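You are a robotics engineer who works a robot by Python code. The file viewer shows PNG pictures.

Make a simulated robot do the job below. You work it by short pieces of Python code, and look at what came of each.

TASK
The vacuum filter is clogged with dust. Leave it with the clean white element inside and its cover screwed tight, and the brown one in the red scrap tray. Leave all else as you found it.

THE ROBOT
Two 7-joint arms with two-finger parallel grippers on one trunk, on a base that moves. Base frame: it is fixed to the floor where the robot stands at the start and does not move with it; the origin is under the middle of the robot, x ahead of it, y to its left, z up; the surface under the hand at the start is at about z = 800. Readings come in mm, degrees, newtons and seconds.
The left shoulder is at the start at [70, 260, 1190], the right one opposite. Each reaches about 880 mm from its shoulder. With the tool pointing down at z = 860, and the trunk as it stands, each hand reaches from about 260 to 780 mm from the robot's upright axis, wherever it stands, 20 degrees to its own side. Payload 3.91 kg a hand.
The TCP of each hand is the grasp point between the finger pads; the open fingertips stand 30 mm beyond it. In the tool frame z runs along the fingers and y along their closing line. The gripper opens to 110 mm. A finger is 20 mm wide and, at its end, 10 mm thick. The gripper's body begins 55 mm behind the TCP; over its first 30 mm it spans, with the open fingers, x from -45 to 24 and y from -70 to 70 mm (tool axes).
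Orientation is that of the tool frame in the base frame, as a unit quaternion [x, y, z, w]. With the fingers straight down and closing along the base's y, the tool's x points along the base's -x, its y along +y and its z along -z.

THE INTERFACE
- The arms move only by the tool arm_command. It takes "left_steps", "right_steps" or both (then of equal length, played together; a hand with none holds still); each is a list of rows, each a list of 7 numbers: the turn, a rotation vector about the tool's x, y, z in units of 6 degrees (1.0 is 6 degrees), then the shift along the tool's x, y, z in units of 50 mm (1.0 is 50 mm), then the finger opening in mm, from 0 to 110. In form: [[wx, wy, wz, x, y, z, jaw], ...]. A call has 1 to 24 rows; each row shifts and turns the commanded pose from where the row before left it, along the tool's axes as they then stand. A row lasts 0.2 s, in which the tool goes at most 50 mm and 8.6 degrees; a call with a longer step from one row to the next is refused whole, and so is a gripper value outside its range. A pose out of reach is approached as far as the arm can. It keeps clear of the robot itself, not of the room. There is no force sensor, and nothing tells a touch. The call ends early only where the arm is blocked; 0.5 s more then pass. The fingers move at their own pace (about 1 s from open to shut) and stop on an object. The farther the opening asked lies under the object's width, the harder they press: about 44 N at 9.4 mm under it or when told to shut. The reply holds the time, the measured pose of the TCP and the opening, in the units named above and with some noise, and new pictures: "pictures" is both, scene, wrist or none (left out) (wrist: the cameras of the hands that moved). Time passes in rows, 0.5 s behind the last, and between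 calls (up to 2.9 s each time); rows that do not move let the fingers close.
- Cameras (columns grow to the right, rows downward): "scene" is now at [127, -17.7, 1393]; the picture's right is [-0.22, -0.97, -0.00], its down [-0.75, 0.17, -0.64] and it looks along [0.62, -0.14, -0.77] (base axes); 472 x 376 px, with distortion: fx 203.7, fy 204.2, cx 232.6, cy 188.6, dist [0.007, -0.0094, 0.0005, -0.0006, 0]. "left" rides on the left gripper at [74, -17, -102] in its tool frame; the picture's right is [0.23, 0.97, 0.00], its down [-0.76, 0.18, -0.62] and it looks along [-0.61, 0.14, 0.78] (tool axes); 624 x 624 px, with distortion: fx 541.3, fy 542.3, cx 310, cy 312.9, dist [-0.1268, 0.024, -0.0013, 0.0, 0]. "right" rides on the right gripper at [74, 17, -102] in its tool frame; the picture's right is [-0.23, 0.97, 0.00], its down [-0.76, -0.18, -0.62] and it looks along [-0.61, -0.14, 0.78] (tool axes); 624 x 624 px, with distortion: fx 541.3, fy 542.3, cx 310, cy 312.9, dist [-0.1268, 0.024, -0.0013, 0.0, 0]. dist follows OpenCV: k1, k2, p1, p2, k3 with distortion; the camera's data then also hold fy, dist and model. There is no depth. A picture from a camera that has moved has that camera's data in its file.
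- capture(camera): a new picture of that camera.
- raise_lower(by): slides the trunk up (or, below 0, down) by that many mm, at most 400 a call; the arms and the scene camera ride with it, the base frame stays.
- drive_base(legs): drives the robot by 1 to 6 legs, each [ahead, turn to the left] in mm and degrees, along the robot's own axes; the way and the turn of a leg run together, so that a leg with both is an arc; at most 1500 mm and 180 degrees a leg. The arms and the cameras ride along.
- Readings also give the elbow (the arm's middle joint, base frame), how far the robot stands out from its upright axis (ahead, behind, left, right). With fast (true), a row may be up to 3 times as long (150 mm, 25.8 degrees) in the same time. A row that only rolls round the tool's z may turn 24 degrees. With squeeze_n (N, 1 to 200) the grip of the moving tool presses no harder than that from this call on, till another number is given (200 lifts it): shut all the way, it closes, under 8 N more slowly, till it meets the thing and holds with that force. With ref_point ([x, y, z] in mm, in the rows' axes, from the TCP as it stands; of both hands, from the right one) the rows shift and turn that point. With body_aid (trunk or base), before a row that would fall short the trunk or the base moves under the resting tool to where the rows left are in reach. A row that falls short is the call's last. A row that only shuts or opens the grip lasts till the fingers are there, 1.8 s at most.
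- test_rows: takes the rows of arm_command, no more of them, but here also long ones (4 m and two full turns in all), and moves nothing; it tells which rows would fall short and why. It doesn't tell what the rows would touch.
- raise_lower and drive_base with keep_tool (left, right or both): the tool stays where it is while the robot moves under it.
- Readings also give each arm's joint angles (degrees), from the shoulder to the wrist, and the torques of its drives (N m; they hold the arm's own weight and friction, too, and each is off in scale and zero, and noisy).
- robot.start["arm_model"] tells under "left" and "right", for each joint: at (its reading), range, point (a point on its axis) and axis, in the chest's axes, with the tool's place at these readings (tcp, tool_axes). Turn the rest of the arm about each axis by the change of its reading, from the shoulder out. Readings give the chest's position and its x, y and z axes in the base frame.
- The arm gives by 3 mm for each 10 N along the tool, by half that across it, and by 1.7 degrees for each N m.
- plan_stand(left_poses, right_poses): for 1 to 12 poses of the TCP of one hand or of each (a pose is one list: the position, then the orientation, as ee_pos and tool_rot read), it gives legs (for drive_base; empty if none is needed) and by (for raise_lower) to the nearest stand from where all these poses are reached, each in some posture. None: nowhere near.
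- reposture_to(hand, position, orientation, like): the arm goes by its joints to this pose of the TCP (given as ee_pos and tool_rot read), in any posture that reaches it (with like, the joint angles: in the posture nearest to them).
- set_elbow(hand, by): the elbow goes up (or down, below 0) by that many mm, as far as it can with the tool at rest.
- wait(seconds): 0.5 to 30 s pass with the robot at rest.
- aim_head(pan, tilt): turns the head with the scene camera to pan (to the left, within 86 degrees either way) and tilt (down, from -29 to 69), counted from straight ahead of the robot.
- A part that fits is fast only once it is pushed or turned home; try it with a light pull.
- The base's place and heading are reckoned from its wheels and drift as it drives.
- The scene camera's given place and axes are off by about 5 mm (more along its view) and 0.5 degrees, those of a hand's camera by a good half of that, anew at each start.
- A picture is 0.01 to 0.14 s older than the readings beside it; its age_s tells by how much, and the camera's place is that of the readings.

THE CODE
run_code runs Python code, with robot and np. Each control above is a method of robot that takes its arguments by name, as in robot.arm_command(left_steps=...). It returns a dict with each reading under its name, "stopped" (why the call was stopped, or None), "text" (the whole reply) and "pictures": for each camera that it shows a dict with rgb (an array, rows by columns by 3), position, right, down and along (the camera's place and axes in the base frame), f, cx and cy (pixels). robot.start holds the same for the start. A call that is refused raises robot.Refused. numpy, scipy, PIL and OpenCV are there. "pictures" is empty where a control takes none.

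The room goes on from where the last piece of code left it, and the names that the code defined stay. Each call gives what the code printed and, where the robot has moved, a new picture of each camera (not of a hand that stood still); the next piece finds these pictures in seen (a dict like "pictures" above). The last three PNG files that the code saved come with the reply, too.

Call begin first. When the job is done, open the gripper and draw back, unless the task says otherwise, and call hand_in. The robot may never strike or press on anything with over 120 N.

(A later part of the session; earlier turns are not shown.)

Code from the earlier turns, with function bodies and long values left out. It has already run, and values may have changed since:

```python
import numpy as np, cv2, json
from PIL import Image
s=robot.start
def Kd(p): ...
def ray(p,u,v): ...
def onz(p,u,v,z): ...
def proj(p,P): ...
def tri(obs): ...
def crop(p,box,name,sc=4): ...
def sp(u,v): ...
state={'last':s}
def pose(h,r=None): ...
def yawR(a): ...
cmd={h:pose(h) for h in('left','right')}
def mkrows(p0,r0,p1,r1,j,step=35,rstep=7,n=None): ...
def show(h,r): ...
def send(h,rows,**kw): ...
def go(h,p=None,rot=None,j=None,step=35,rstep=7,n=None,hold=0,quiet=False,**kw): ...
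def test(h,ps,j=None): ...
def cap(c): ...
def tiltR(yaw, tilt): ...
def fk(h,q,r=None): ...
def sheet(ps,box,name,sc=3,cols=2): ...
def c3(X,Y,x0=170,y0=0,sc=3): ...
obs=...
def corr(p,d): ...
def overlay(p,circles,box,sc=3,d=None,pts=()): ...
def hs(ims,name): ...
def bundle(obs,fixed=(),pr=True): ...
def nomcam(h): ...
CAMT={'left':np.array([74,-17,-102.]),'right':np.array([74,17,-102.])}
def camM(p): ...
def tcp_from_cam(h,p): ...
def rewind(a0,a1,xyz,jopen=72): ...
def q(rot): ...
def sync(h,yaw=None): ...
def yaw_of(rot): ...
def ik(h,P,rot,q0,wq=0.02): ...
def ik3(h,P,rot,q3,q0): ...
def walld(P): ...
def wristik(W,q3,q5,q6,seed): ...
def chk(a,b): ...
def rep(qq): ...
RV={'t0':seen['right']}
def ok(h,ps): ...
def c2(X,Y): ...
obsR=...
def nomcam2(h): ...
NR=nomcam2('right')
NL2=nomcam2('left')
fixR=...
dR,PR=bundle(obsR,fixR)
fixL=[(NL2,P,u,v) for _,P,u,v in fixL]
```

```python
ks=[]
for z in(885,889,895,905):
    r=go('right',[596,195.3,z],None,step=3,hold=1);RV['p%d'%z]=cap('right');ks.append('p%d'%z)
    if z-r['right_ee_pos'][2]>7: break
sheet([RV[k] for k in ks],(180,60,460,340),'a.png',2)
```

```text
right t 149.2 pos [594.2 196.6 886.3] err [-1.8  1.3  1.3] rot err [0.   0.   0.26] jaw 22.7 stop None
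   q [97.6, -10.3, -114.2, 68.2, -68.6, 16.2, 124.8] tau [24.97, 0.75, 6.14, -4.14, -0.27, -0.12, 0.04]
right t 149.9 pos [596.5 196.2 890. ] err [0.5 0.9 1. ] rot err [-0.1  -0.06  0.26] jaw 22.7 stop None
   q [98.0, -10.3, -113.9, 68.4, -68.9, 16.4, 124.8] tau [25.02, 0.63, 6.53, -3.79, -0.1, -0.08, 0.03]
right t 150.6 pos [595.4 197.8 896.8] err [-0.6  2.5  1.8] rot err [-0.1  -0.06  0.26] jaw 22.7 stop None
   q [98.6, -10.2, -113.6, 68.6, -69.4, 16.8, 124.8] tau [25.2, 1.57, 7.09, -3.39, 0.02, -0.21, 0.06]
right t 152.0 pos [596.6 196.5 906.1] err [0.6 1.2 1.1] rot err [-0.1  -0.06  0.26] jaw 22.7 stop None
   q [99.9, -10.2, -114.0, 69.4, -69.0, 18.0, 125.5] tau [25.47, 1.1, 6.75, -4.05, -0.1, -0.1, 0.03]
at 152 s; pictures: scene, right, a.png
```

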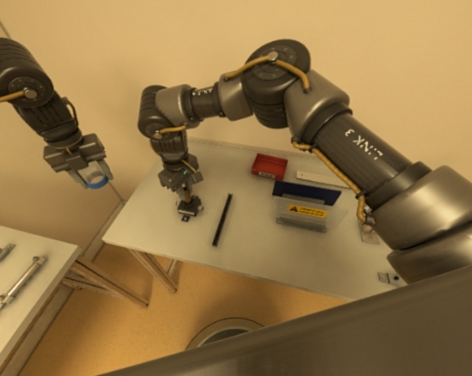

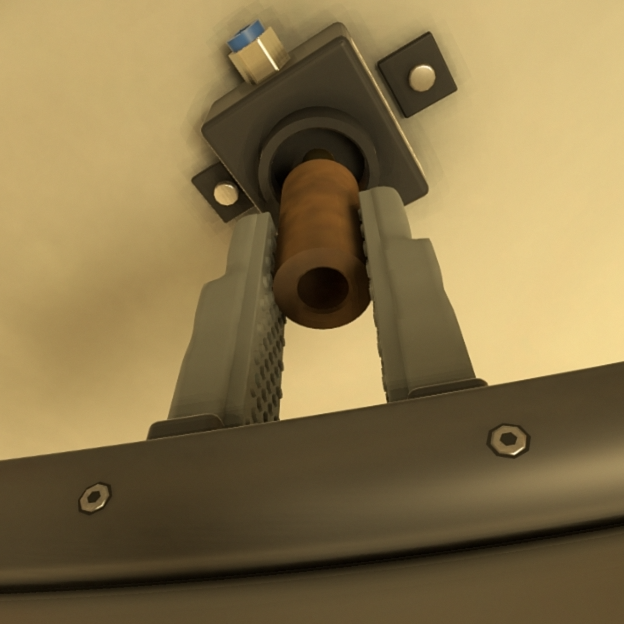

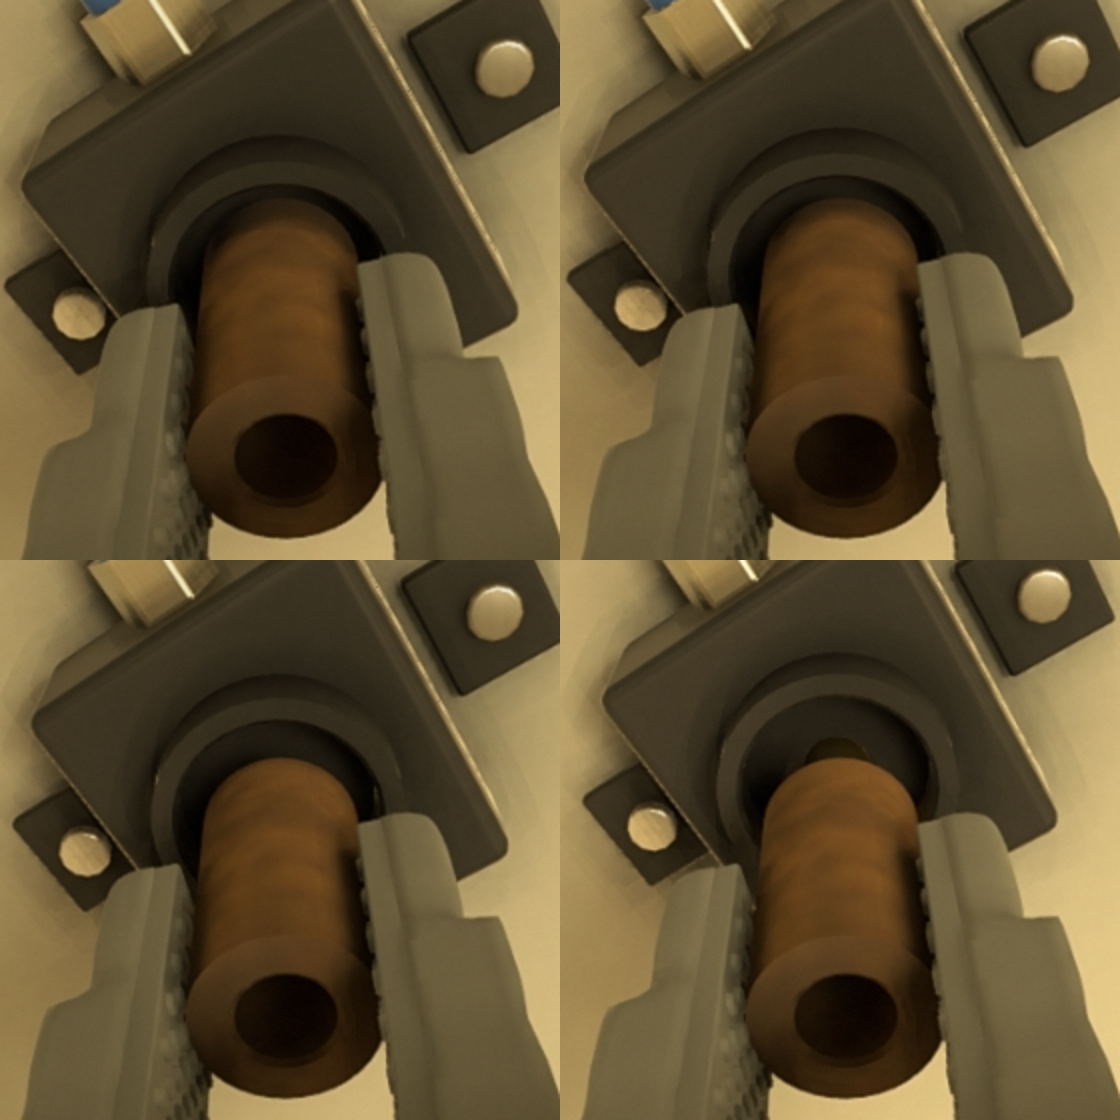

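```python
ks=[]
for z in(915,925,940,960):
    r=go('right',[596,195.3,z],None,step=6,hold=1);RV['p%d'%z]=cap('right');ks.append('p%d'%z)
sheet([RV[k] for k in ks],(200,20,440,260),'a.png',3)
r=go('right',[590,160,965],None,step=20,hold=1);RV['e1']=cap('right')
r=go('right',[620,100,965],None,step=20,hold=1);RV['e2']=cap('right')
Image.fromarray(RV['e1']['rgb']).resize((1248,1248),Image.BICUBIC).save('b.png')
```

```text
right t 152.8 pos [595.  196.1 917.2] err [-1.   0.8  2.2] rot err [-0.04 -0.16  0.26] jaw 22.7 stop None
   q [100.9, -9.8, -113.2, 70.1, -69.7, 18.4, 125.8] tau [25.1, 1.77, 6.71, -3.87, -0.28, -0.12, 0.05]
right t 153.5 pos [596.6 196.7 925.2] err [0.6 1.4 0.2] rot err [0.   0.   0.26] jaw 22.7 stop None
   q [101.8, -9.7, -112.7, 70.1, -70.4, 19.1, 125.6] tau [24.84, 1.2, 6.52, -4.12, -0.29, -0.08, 0.05]
right t 154.5 pos [595.6 195.7 941.2] err [-0.4  0.4  1.2] rot err [0.   0.   0.26] jaw 22.7 stop None
   q [103.3, -9.5, -111.7, 70.5, -71.5, 20.2, 125.5] tau [24.49, 1.32, 6.36, -4.18, -0.26, -0.13, 0.01]
right t 155.8 pos [596.  196.4 961.3] err [0.  1.1 1.3] rot err [0.   0.   0.26] jaw 22.7 stop None
   q [105.4, -9.4, -111.8, 71.1, -71.6, 22.1, 125.9] tau [24.61, 2.54, 6.23, -4.48, -0.25, -0.17, 0.05]
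right t 156.8 pos [590.2 162.  965.9] err [0.2 2.  0.9] rot err [0.   0.   0.26] jaw 22.7 stop None
   q [107.0, -3.2, -110.4, 81.7, -71.1, 19.8, 130.0] tau [23.63, 2.03, 6.7, -4.17, -0.29, -0.1, 0.03]
right t 158.2 pos [620.2 101.4 966.9] err [0.2 1.4 1.9] rot err [0.   0.   0.26] jaw 22.7 stop None
   q [107.1, 5.7, -111.1, 87.1, -71.4, 17.9, 125.9] tau [25.3, 0.57, 7.02, -4.16, -0.25, -0.09, 0.13]
at 158 s; pictures: scene, right, a.png, b.png
```

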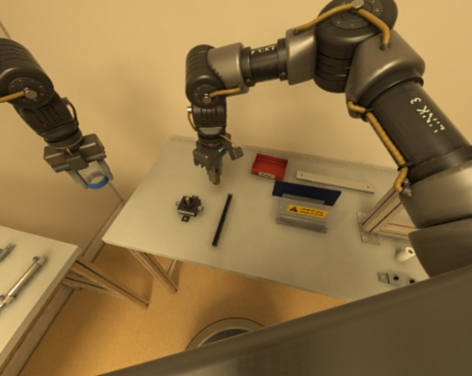

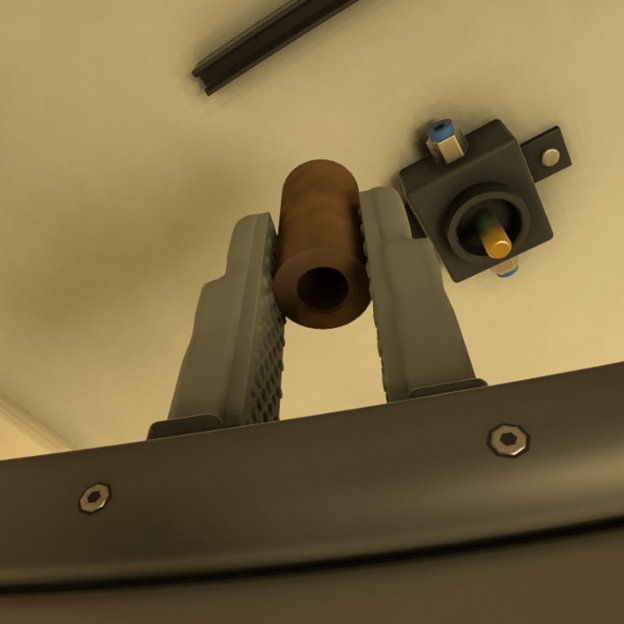

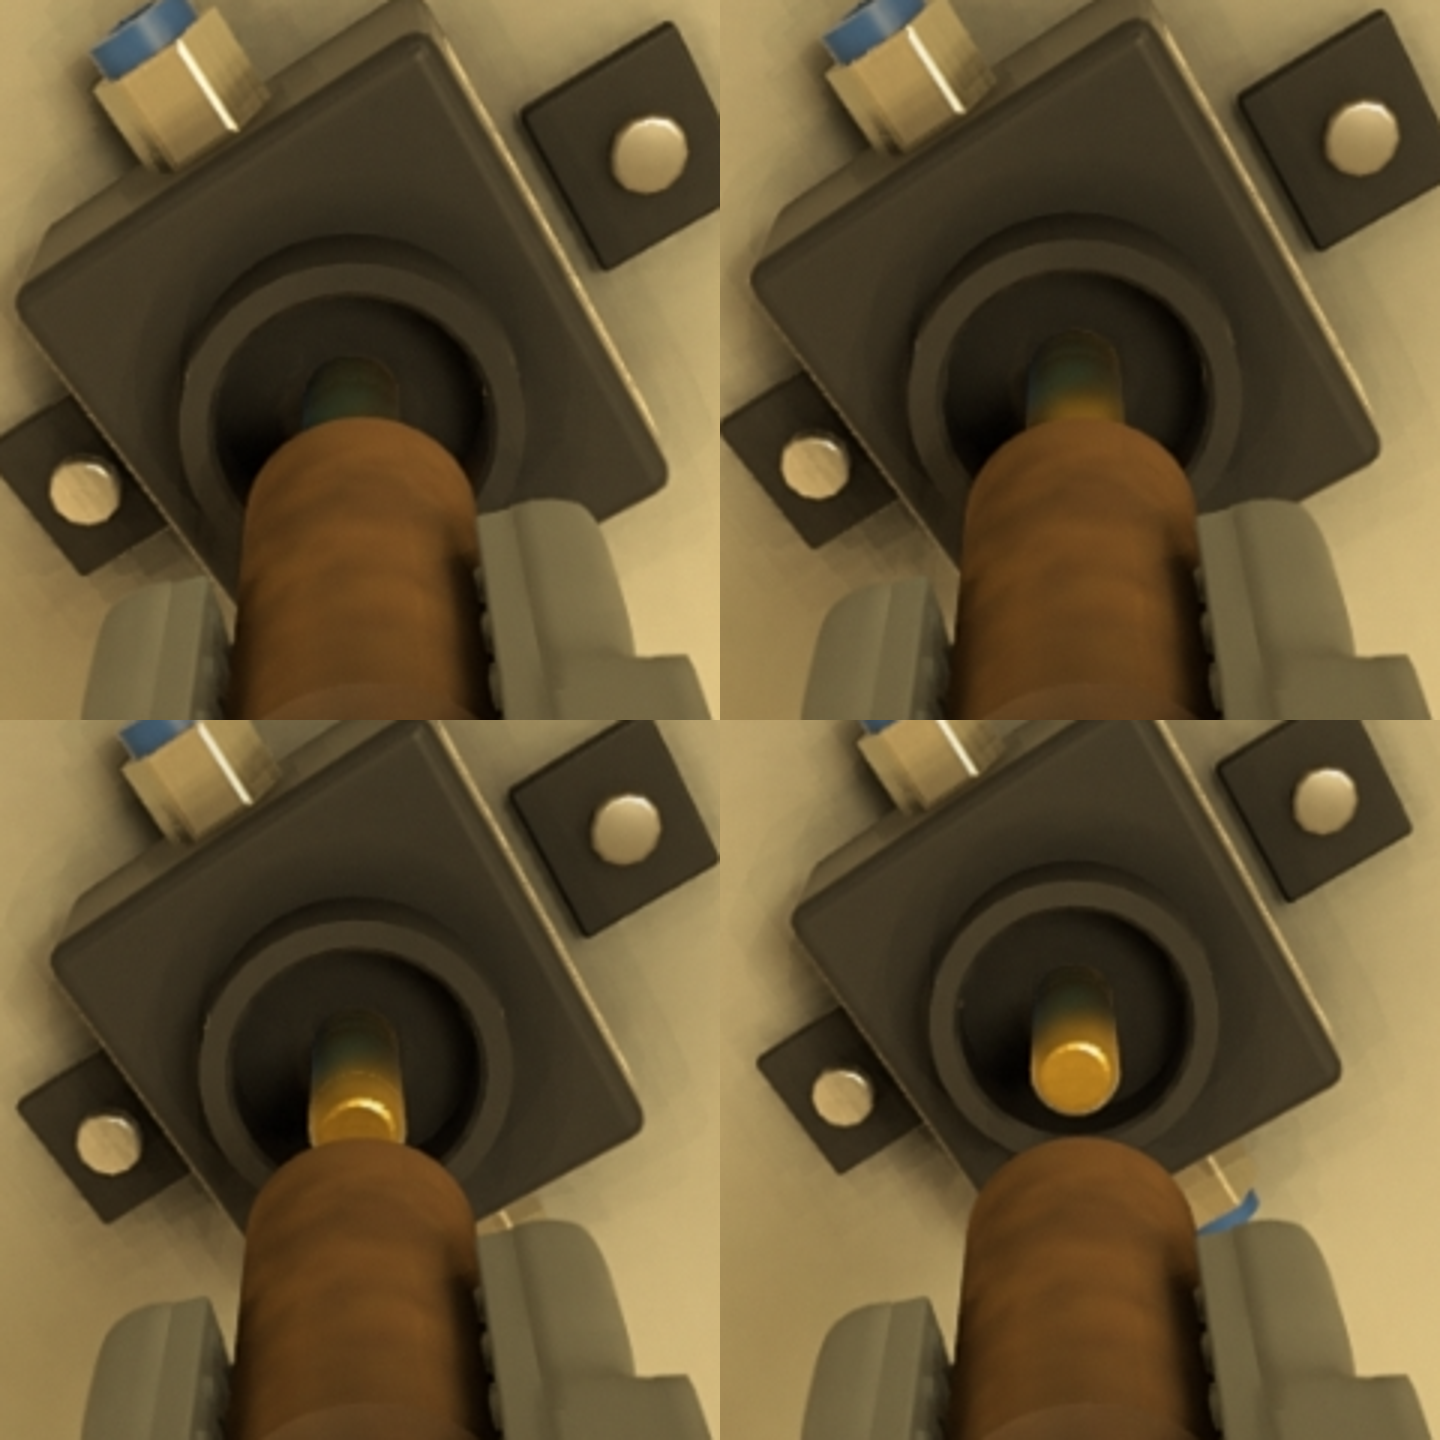

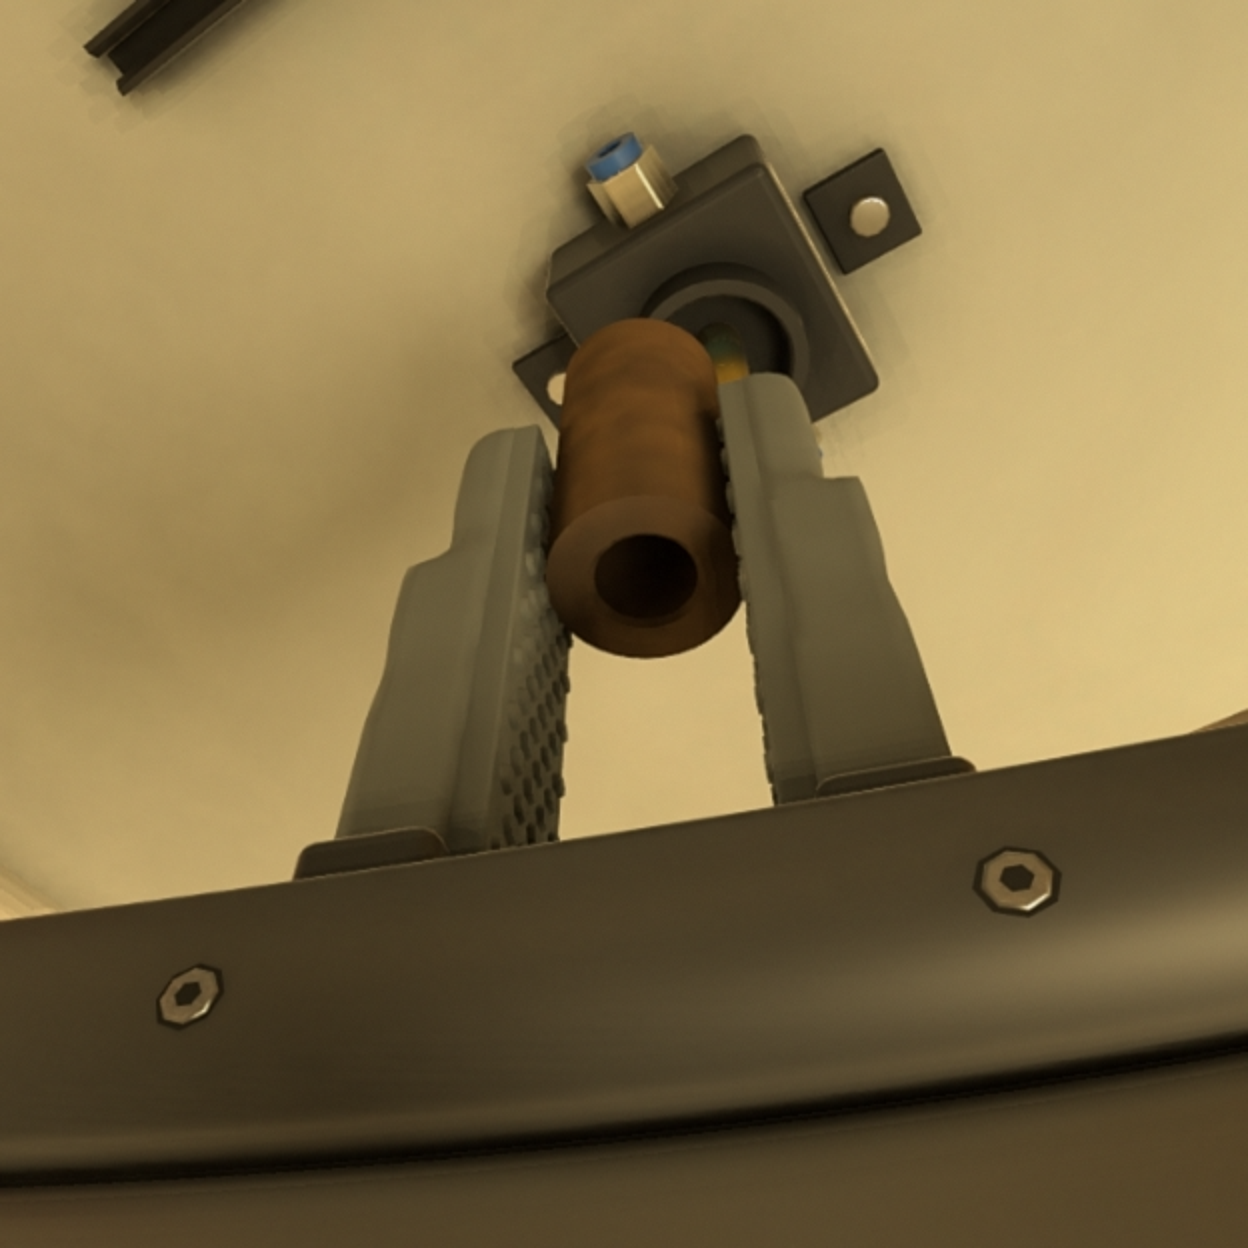

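```python
cR=lambda p:corr(p,dR)
print('spigot top',tri([(cR(RV['p960']),200+(1075-720)/3-.5,20+(1078-720)/3-.5),(cR(RV['e2']),499,248)]))
print('spigot on axis', [ (z,proj(cR(RV['p960']),[596.6,196.2,z])[0]) for z in(850,855,860,865)],200+(1075-720)/3-.5,20+(1078-720)/3-.5)
print('panel corner',tri([(cR(RV['t1']),304,39),(cR(RV['t2']),299,137)]))
for n,a,b in(('near-right',(231,82),(188,186)),('near-left',(332,159),(342,289)),('far-left',(278,221),(267,364)),('far-right',(183,158),(131,287))):
    print(n,tri([(cR(RV['t1']),*a),(cR(RV['t2']),*b)]),onz(cR(RV['t1']),*a,828))
NRc=cR(NR)
C=[((0,0,1.5),12,(255,0,0)),((0,0,1.5),6,(255,0,0)),((0,0,51.5),12,(0,255,0)),((0,0,56.5),12,(0,255,255))]
pp=dict(NRc);pp['rgb']=RV['e2']['rgb']
hs([overlay(pp,C,(240,130,400,350),5)],'a.png')
if ok('right',[([760,0,975],yawR(45)),([797,-82,950],yawR(40)),([797,-82,860],yawR(40))]):
    r=go('right',[760,0,975],yawR(45),step=25,hold=1);RV['t3']=cap('right')
    r=go('right',[797,-82,950],yawR(40),step=25,hold=1);RV['t4']=cap('right')
    Image.fromarray(RV['t3']['rgb']).save('b.png')
```

```text
spigot top (array([595.78, 196.38, 860.37]), [0.87, 0.87])
spigot on axis [(850, array([316.76, 128.36])), (855, array([316.9 , 132.85])), (860, array([317.05, 137.53])), (865, array([317.2 , 142.39]))] 317.8333333333333 138.83333333333331
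panel corner (array([661.33, -89.21, 879.66]), [0.89, 0.89])
near-right (array([ 730.18, -136.59,  834.64]), [0.31, 0.31]) [ 732.23 -136.51  828.  ]
near-left (array([769.36, -17.71, 831.14]), [0.86, 0.86]) [770.15 -16.35 828.  ]
far-left (array([857.27, -44.58, 831.3 ]), [0.26, 0.26]) [859.13 -44.38 828.  ]
far-right (array([ 824.83, -159.52,  826.88]), [1.91, 1.91]) [ 824.1  -161.32  828.  ]
every row is in reach
right t 160.1 pos [761.2   1.9 976.1] err [1.2 1.9 1.1] rot err [ 0.04 -0.11  0.43] jaw 22.7 stop None
   q [106.1, 10.0, -122.0, 59.3, -72.6, 28.2, 108.7] tau [27.51, -0.43, 5.02, -5.14, -0.15, -0.17, 0.01]
right t 161.6 pos [798.6 -79.  952.1] err [1.6 3.  2.1] rot err [ 0.19 -0.18  0.35] jaw 22.7 stop None
   q [103.9, 16.0, -127.0, 54.0, -69.9, 30.0, 103.8] tau [28.69, -0.82, 4.97, -4.98, -0.3, -0.13, 0.07]
at 162 s; pictures: scene, right, a.png, b.png
```

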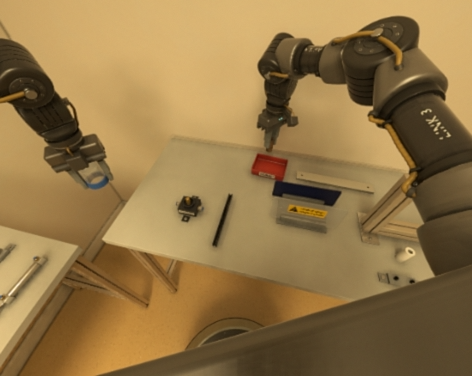

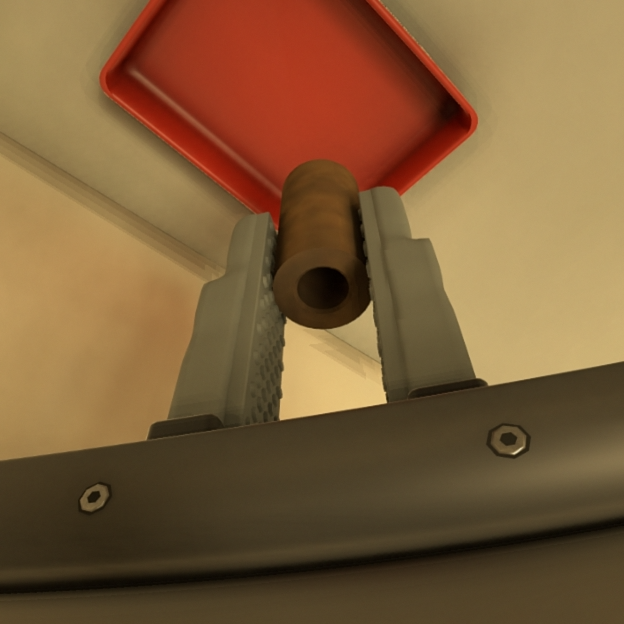

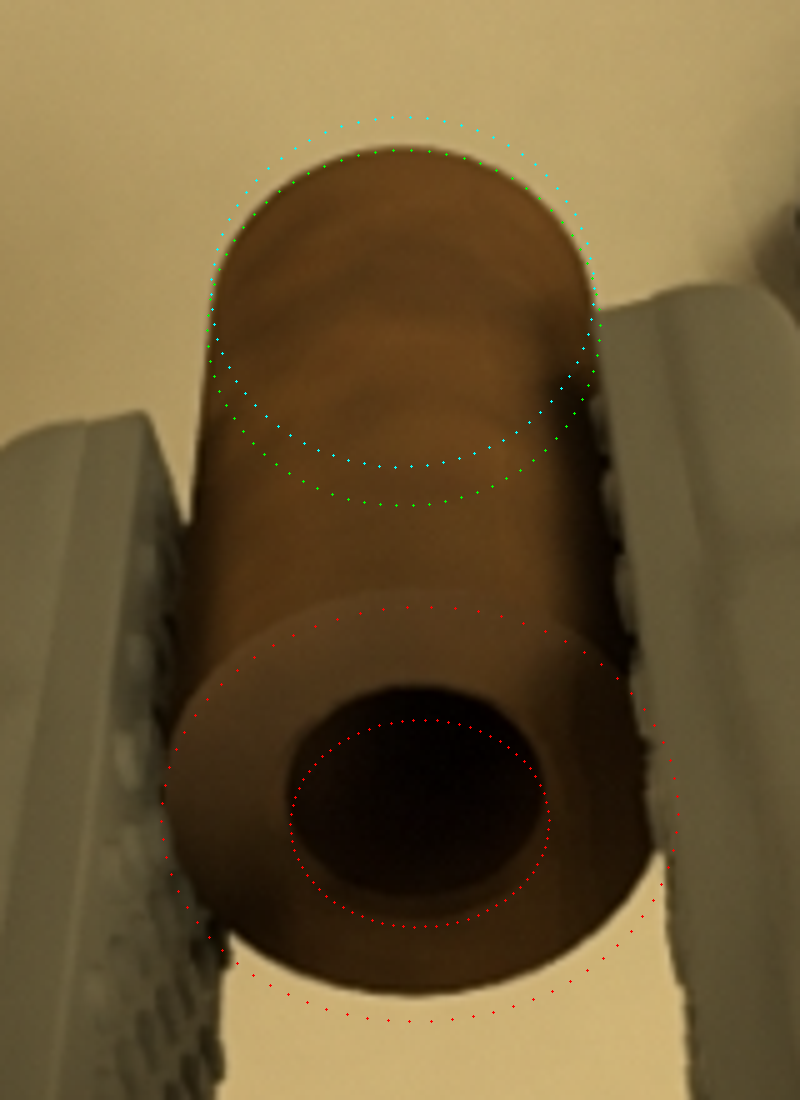

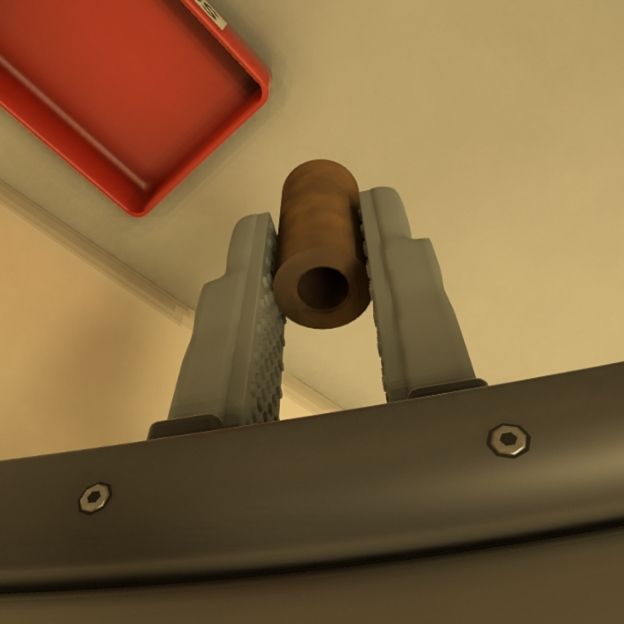

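```python
r=go('right',[794,-90,900],None,step=15)
r=go('right',[794,-90,872],None,step=8,hold=1)
t0=r['right_joint torques'][0]
for z in np.arange(866,849,-2.):
    r=go('right',[794,-90,z],None,hold=1)
    if r['right_joint torques'][0]<t0-2.2: break
RV['t5']=cap('right')
```

```text
right t 162.9 pos [794.8 -87.9 901.1] err [0.8 2.1 1.1] rot err [ 0.29 -0.14  0.35] jaw 22.7 stop None
   q [98.9, 17.5, -125.7, 54.7, -66.7, 25.6, 104.6] tau [28.73, -1.27, 5.21, -4.13, -0.19, -0.24, 0.08]
right t 164.0 pos [796.6 -87.2 873. ] err [2.6 2.8 1. ] rot err [ 0.29 -0.14  0.35] jaw 22.7 stop None
   q [95.8, 17.0, -125.7, 52.6, -64.9, 24.6, 104.1] tau [28.09, -0.79, 4.91, -4.57, -0.12, -0.21, 0.04]
right t 164.8 pos [796.  -87.6 867.4] err [2.  2.4 1.4] rot err [ 0.29 -0.14  0.35] jaw 22.7 stop None
   q [95.2, 16.9, -125.8, 52.1, -64.5, 24.4, 104.0] tau [28.15, -0.89, 5.05, -4.46, -0.24, -0.23, 0.09]
right t 165.2 pos [796.2 -87.2 864.1] err [2.2 2.8 0.1] rot err [ 0.15 -0.07  0.35] jaw 22.7 stop None
   q [94.9, 16.8, -125.8, 51.9, -64.3, 24.4, 104.0] tau [28.39, -1.11, 4.88, -4.87, -0.08, -0.21, 0.05]
right t 165.8 pos [795.4 -86.9 863.9] err [1.4 3.1 1.9] rot err [ 0.29 -0.14  0.35] jaw 22.7 stop None
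   q [94.8, 16.9, -125.6, 52.1, -64.2, 24.1, 104.1] tau [27.67, -1.52, 4.66, -4.66, -0.11, -0.07, 0.04]
right t 166.3 pos [795.4 -87.1 860.8] err [1.4 2.9 0.8] rot err [ 0.29 -0.14  0.35] jaw 22.7 stop None
   q [94.5, 16.7, -125.7, 51.7, -64.1, 24.1, 104.0] tau [28.05, -0.58, 5.19, -4.52, -0.1, -0.22, 0.06]
right t 166.8 pos [794.4 -86.7 859.3] err [0.4 3.3 1.3] rot err [ 0.29 -0.14  0.35] jaw 22.7 stop None
   q [94.3, 16.8, -125.6, 51.9, -63.9, 23.8, 104.1] tau [28.04, -0.29, 4.94, -4.78, -0.14, -0.23, 0.08]
right t 167.4 pos [794.9 -89.  857. ] err [0.9 1.  1. ] rot err [ 0.29 -0.14  0.35] jaw 22.7 stop None
   q [94.1, 16.8, -125.6, 51.7, -63.8, 23.8, 104.0] tau [27.87, -1.26, 4.63, -4.95, -0.2, -0.1, 0.01]
right t 167.9 pos [794.9 -87.4 855.6] err [0.9 2.6 1.6] rot err [ 0.19 -0.18  0.35] jaw 22.7 stop None
   q [93.9, 16.6, -125.7, 51.3, -63.7, 23.9, 103.9] tau [26.23, -0.71, 4.45, -4.01, -0.05, -0.25, 0.08]
right t 168.4 pos [794.9 -87.4 855.5] err [0.9 2.6 3.5] rot err [ 0.19 -0.18  0.35] jaw 22.7 stop None
   q [93.8, 16.5, -125.8, 51.0, -63.8, 24.0, 103.8] tau [24.16, -0.95, 4.16, -4.48, -0.01, -0.21, 0.1]
at 168 s; pictures: scene, right
```

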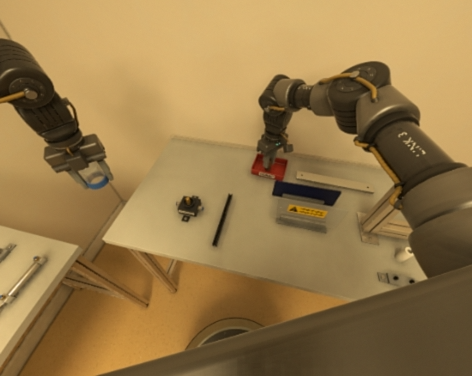

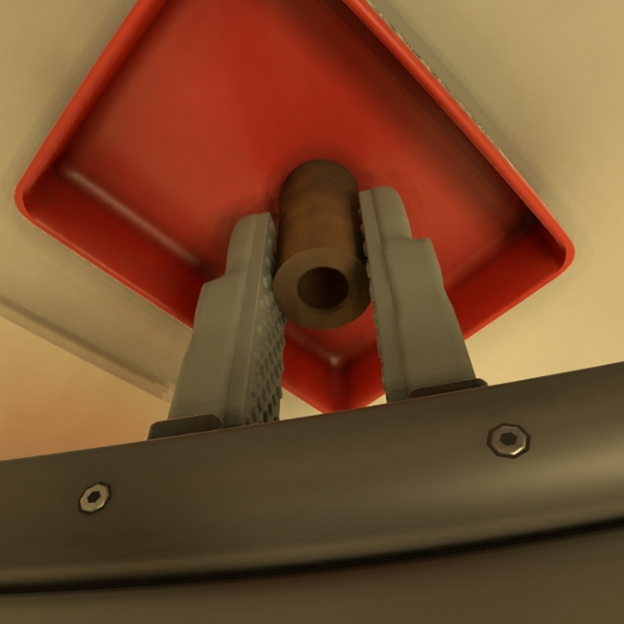

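```python
r=go('right',[794,-90,854],None,hold=1)
r=go('right',None,None,j=44,hold=2)
r=go('right',[794,-90,900],None,step=12)
r=go('right',[790,-88,970],None,step=25,hold=1)
RV['t6']=cap('right');Image.fromarray(RV['t6']['rgb']).save('a.png')
for y in(-11,20,40,60):
    print(y);test('right',[([640,-130,1000],yawR(40)),([480,-200,1000],yawR(40)),([410,-330,1000],yawR(y)),([410,-440,980],yawR(y)),([443,-440,930],yawR(y)),([443,-440,852],yawR(y))])
```

```text
right t 168.9 pos [795.  -87.4 855.5] err [1.  2.6 1.5] rot err [ 0.15 -0.07  0.35] jaw 22.7 stop None
   q [93.9, 16.6, -125.7, 51.2, -63.9, 24.0, 103.8] tau [27.19, -0.23, 4.81, -3.96, -0.09, -0.25, 0.06]
right t 170.1 pos [794.4 -87.5 854.2] err [0.4 2.5 0.2] rot err [ 0.15 -0.07  0.35] jaw 43.7 stop None
   q [93.8, 16.5, -125.7, 51.1, -63.8, 23.9, 103.8] tau [29.08, -0.29, 4.79, -4.67, -0.21, -0.1, 0.03]
right t 171.4 pos [795.6 -88.3 900.5] err [1.6 1.7 0.5] rot err [ 0.19 -0.18  0.35] jaw 43.7 stop None
   q [98.4, 17.7, -124.2, 54.0, -68.0, 24.7, 103.5] tau [27.42, -1.42, 4.76, -4.83, -0.26, -0.12, 0.0]
right t 172.7 pos [791.5 -85.2 970.4] err [1.5 2.8 0.4] rot err [ 0.15 -0.07  0.35] jaw 43.7 stop None
   q [105.2, 18.1, -122.4, 56.2, -74.5, 27.2, 102.5] tau [28.25, -1.08, 5.46, -4.3, -0.26, -0.08, 0.01]
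-11
right hand would fall short: row 2, 3, 4, 5, 6 (row 2: joint 4 at its end (1 is at the shoulder); short by 19.0 mm and 0.0 degrees; another posture of the arm reaches the last pose; with body_aid the robot looks for a place from which the rows are in reach)
20
right hand would fall short: row 2, 3, 4, 5, 6 (row 2: joint 4 at its end (1 is at the shoulder); short by 19.0 mm and 0.0 degrees; another posture of the arm reaches the last pose; with body_aid the robot looks for a place from which the rows are in reach)
40
right hand would fall short: row 2, 3, 4, 5, 6 (row 2: joint 4 at its end (1 is at the shoulder); short by 19.0 mm and 0.0 degrees; another posture of the arm reaches the last pose; with body_aid the robot looks for a place from which the rows are in reach)
60
right hand would fall short: row 2, 3, 4, 5, 6 (row 2: joint 4 at its end (1 is at the shoulder); short by 19.0 mm and 0.0 degrees; another posture of the arm reaches the last pose; with body_aid the robot looks for a place from which the rows are in reach)
at 173 s; pictures: scene, right, a.png
```

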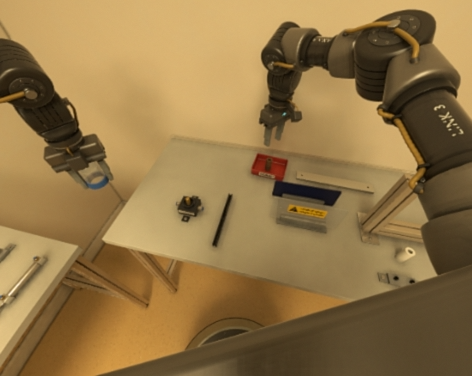

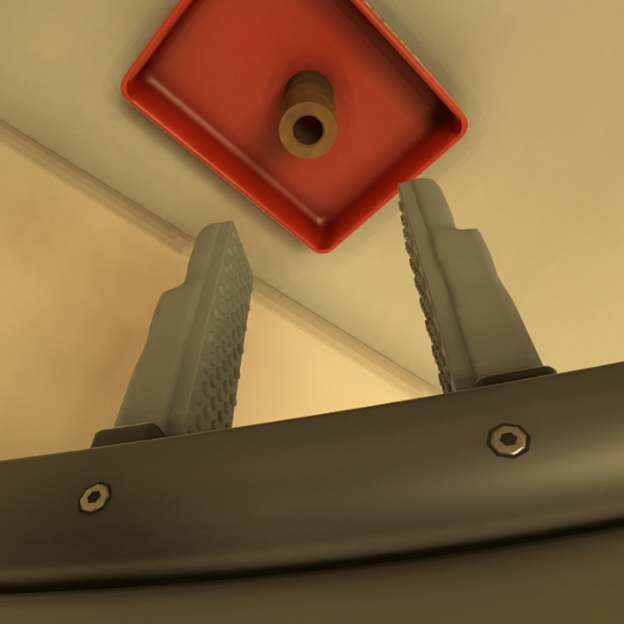

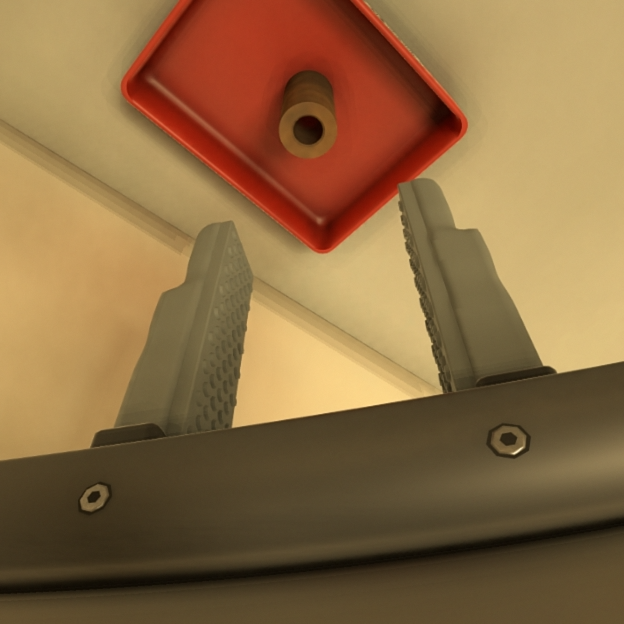

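```python
r=robot.raise_lower(by=160);state['last']=r;sync('right');sync('left');print(cmd['right'][0])
W=[([640,-200,1130],yawR(35)),([530,-400,1130],yawR(28)),([430,-460,1130],yawR(28))]
if ok('right',W+[([443,-440,1130],yawR(28)),([443,-440,1012],yawR(28))]):
    r=go('right',*W[0],step=35,j=110,hold=1);RV['w0']=cap('right')
    r=go('right',*W[1],step=30,hold=1);RV['w1']=cap('right')
    r=go('right',*W[2],step=30,hold=1);RV['w2']=cap('right')
    print(r['right_elbow'])
    sheet([RV['w0'],RV['w1']],(0,0,624,624),'a.png',1)
```

```text
[ 792.7  -84.8 1129.5]
right hand would fall short: row 2, 3, 4, 5 (row 2: joint 3, 5 at its end (1 is at the shoulder); short by 28.0 mm and 1.0 degrees; another posture of the arm reaches the last pose; with body_aid the robot looks for a place from which the rows are in reach)
at 175 s; pictures: scene, right, left
```

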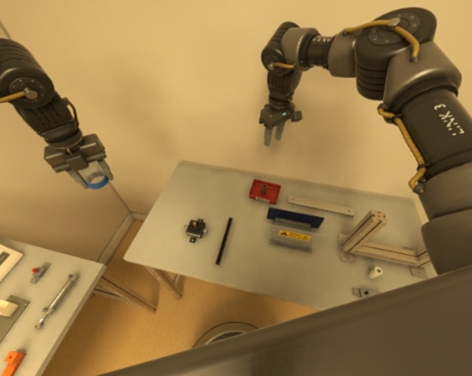

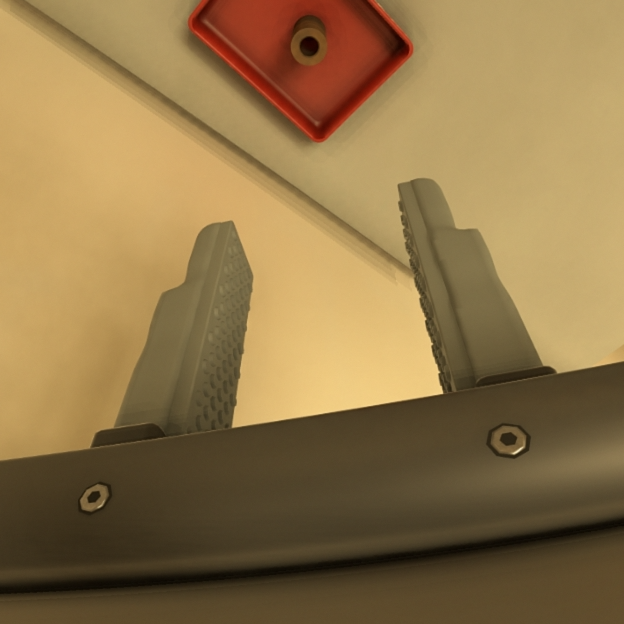

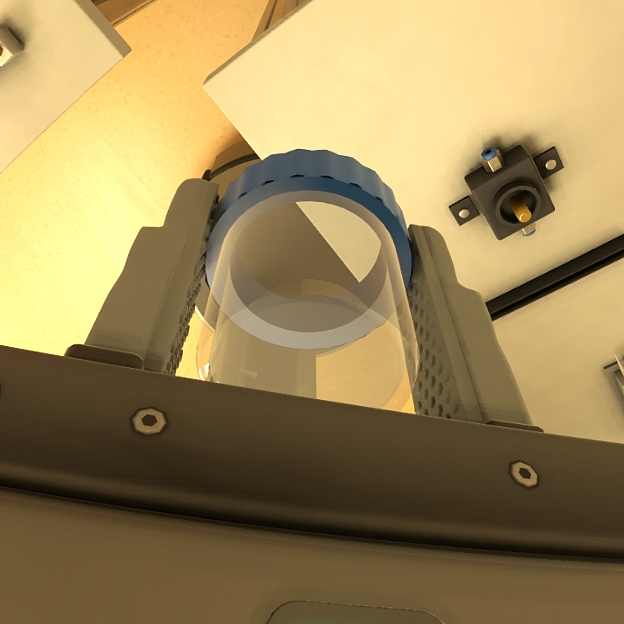

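```python
for P,y in(([640,-200,1130],35),([580,-330,1130],28),([530,-400,1130],28),([443,-440,1130],28),([443,-440,1012],28)):
    print(P,y)
    for q3 in(-140,-120,-100,-80,-60,-40):
        best=None
        for seed in([100,50,q3,110,-70,10,130],[60,100,q3,128,-70,0,130],[130,100,q3,128,-70,0,130]):
            o=ik3('right',np.array(P,float),yawR(y),q3,np.array(seed,float))
            if best is None or o[1]<best[1]: best=o
            if o[1]<1: break
        if best[1]<3: print('  ',best[0].round(0),best[2].round(0))
```

```text
[640, -200, 1130] 35
   [ 126.   42. -140.  112.  -58.   16.  133.] [ 518. -376. 1504.]
   [ 115.   48. -120.  111.  -74.   12.  130.] [ 525. -400. 1452.]
[580, -330, 1130] 28
   [ 135.   67. -140.  121.  -75.   10.  125.] [ 431. -506. 1450.]
[530, -400, 1130] 28
[443, -440, 1130] 28
   [ 24. 116. -40. 136. -63.   7. 110.] [ 265. -559. 1496.]
[443, -440, 1012] 28
   [ 106.  102. -120.  129.  -81.  -11.  104.] [ 267. -587. 1321.]
   [  80.  100. -100.  129.  -73.  -11.  104.] [ 276. -587. 1350.]
   [ 55. 100. -80. 129. -67. -11. 104.] [ 286. -584. 1373.]
   [ 29. 102. -60. 129. -59. -10. 105.] [ 299. -579. 1400.]
   [ -5. 109. -40. 129. -42. -10. 105.] [ 338. -555. 1454.]
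at 175 s; pictures: none, as the robot has not moved
```

```python
if ok('right',[([600,-170,1130],yawR(28))]):
    r=go('right',[600,-170,1130],yawR(28),step=35,j=110,hold=1)
    r=robot.drive_base(legs=[[0,-30]],keep_tool='both');state['last']=r;print(r['text'])
    sync('right');sync('left');RV['w0']=cap('right')
    ok('right',[([520,-330,1130],yawR(28)),([420,-450,1130],yawR(28)),([443,-440,1130],yawR(28)),([443,-440,1012],yawR(28))])
```

```text
every row is in reach
right t 177.3 pos [ 599.4 -169.6 1131.7] err [-0.6  0.4  1.7] rot err [0.08 0.14 0.24] jaw 110.2 stop None
   q [115.8, 45.8, -119.0, 120.6, -72.4, 10.2, 148.6] tau [18.16, -4.49, 7.07, -3.11, -0.29, -0.06, 0.04]
t: 182.4
left_ee_pos: [565.8, 423.8, 1152.3]
left_tool_rot: [0.965, 0.264, 0.001, 0.003]
left_grip_width: 53.3
left_joint angles: [146.1, 74.4, -144.4, 119.1, -83.8, 11.6, -6.1]
left_joint torques: [11.25, -16.26, 7.22, -1.38, 0.27, 0.04, -0.11]
left_elbow: [384.9, 582.8, 1435.9]
right_ee_pos: [600.4, -166.8, 1131.5]
right_tool_rot: [-0.244, 0.97, 0.004, 0.0]
right_grip_width: 110.2
right_joint angles: [109.6, 2.6, -115.6, 84.0, -67.1, 22.2, 128.6]
right_joint torques: [24.91, 1.38, 6.76, -4.51, -0.22, -0.09, 0.05]
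right_elbow: [432.7, -327.3, 1464.5]
trunk travel left (down, up): [-860.0, 80.0]
robot x, y, heading: [79.3, 18.8, -14.6]
stands out: [610.0, 284.0, 698.0, 330.0]
chest position: [75.8, 21.2, 1350.4]
chest axes: [[0.9676, -0.2525, -0.0001], [0.2525, 0.9676, -0.0003], [0.0001, 0.0003, 1.0]]
head pan, tilt: [-12.8, 50.6]
every row is in reach
at 182 s; pictures: scene, right, left
```

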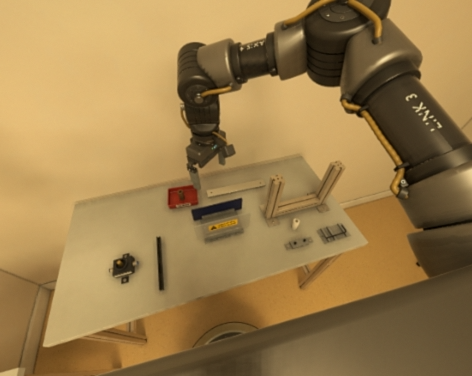

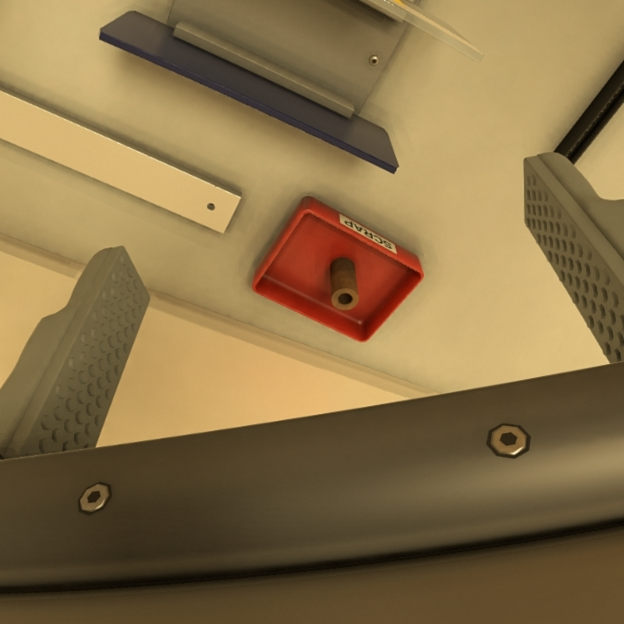

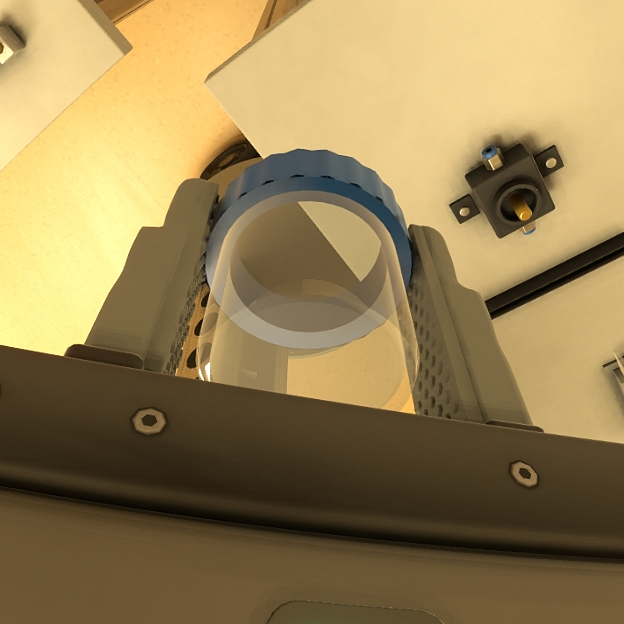

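```python
r=go('right',[500,-330,1130],yawR(20),step=35,hold=1);RV['w1']=cap('right')
r=go('right',[410,-450,1130],yawR(20),step=30,hold=1);RV['w2']=cap('right')
print(r['right_elbow'])
Image.fromarray(RV['w1']['rgb']).save('a.png')
```

```text
right t 184.4 pos [ 500.7 -330.3 1130.2] err [ 0.7 -0.3  0.2] rot err [-0.34 -0.06  0.15] jaw 110.2 stop None
   q [113.7, 30.5, -117.9, 111.2, -68.7, 13.3, 133.5] tau [21.37, -2.46, 7.28, -3.56, -0.28, -0.14, 0.06]
right t 185.9 pos [ 410.5 -449.2 1130.4] err [0.5 0.8 0.4] rot err [-0.34 -0.06  0.17] jaw 110.2 stop None
   q [119.6, 53.0, -123.3, 121.1, -73.6, 10.0, 119.7] tau [16.98, -6.17, 7.41, -2.94, -0.35, -0.11, 0.12]
[219.7, -583.1, 1453.9]
at 186 s; pictures: scene, right, a.png
```

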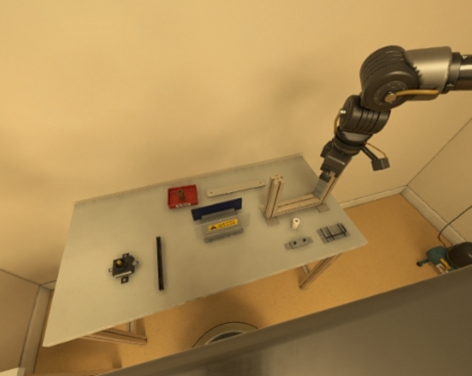

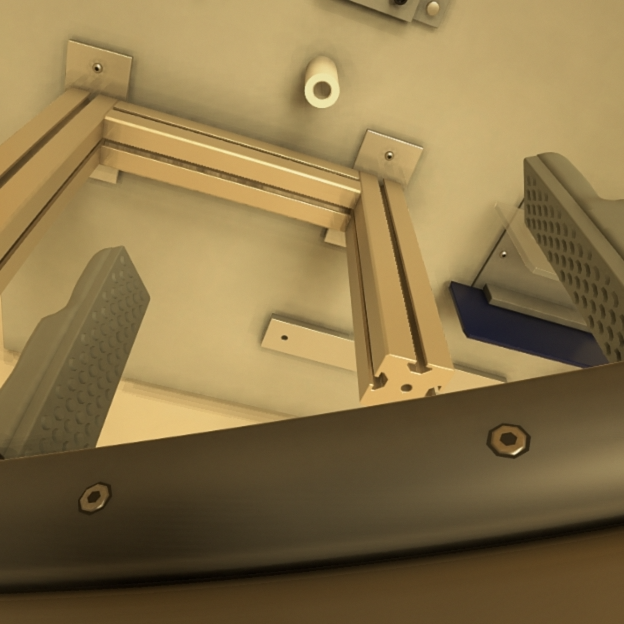

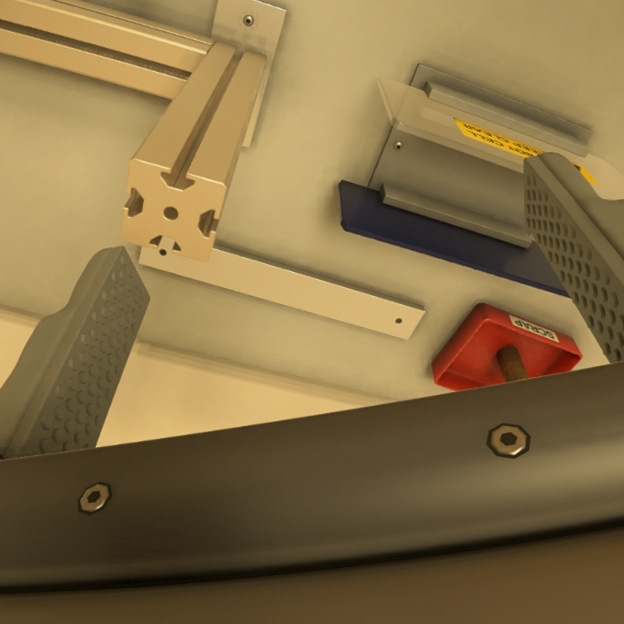

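```python
print('white',onz(cR(RV['w2']),322.5,90,851))
print('post',tri([(cR(RV['w1']),171,213),(cR(RV['w2']),406.5,387)]))
for uv in((135,160),(227,182),(211,262),(124,237)): print(onz(cR(RV['w1']),*uv,1020))
r=robot.raise_lower(by=-160);state['last']=r;sync('right');sync('left');print(cmd['right'][0],r['right_joint angles'])
RV['w3']=cap('right')
```

```text
white [ 444.04 -439.96  851.  ]
post (array([ 536.92, -385.8 , 1034.42]), [0.56, 0.56])
[ 521.2 -403.  1020. ]
[ 527.23 -364.56 1020.  ]
[ 568.4  -371.04 1020.  ]
[ 559.19 -410.9  1020.  ]
[ 409.7 -448.9  971.6] [120.1, 52.7, -124.3, 121.2, -72.8, 10.0, 120.0]
at 188 s; pictures: scene, right, left
```

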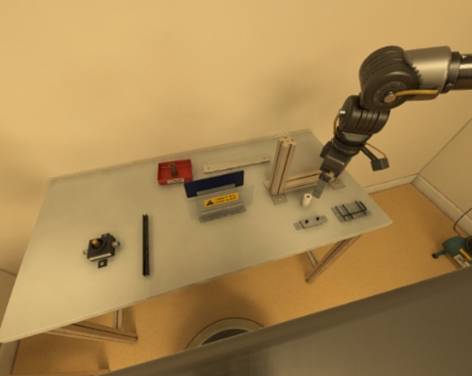

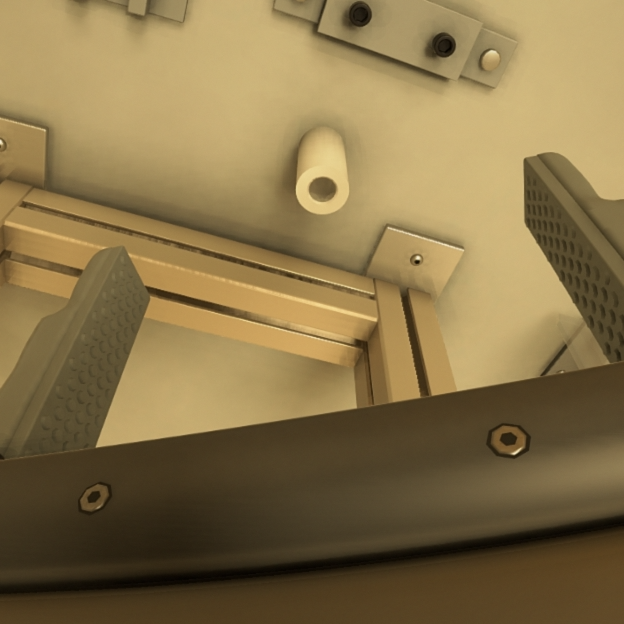

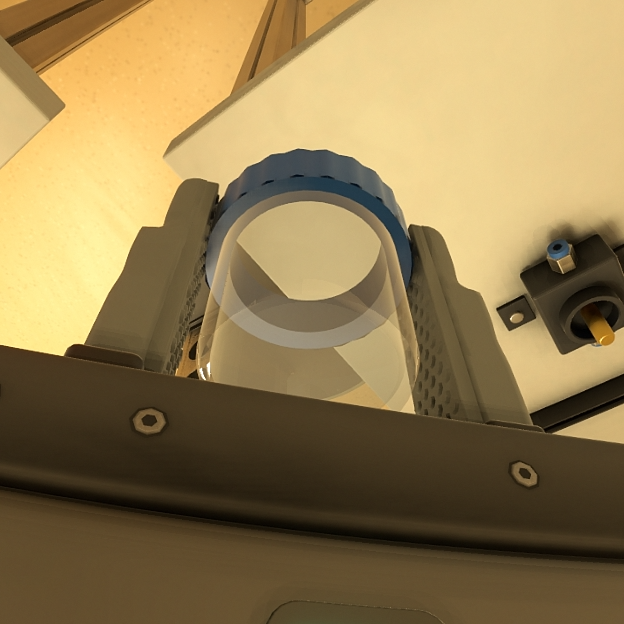

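```python
print('white',tri([(cR(RV['w2']),322.5,90),(cR(RV['w3']),322.5,189)]),onz(cR(RV['w3']),322.5,189,851))
r=robot.aim_head(pan=-45,tilt=40);state['last']=r;p=r['pictures']['scene']
P,o,pts=fk('right',r['right_joint angles']);print(P,pts[3:])
tp=pose('right')[0]
C=[((tp[0],tp[1],tp[2]+dz),rad,col) for dz,rad,col in((110,50,(255,0,0)),(150,50,(0,255,0)),(190,50,(0,255,255)))]
uv=proj(p,tp+[0,0,130])[0];b=(int(uv[0])-90,max(0,int(uv[1])-110),int(uv[0])+90,int(uv[1])+90)
hs([overlay(p,[],b,5),overlay(p,C,b,5,pts=pts[3:]+[tp,[537,-386,1034]])],'a.png')
```

```text
white (array([ 450.  , -440.5 ,  830.71]), [1.61, 1.61]) [ 440.46 -443.62  851.  ]
[ 409.13 -449.64  972.47] [array([ 223.87, -581.85, 1301.72]), array([ 398.84, -439.59, 1238.76]), array([ 409.04, -448.6 , 1162.46]), array([ 409.04, -448.92, 1107.46])]
at 190 s; pictures: scene, a.png
```

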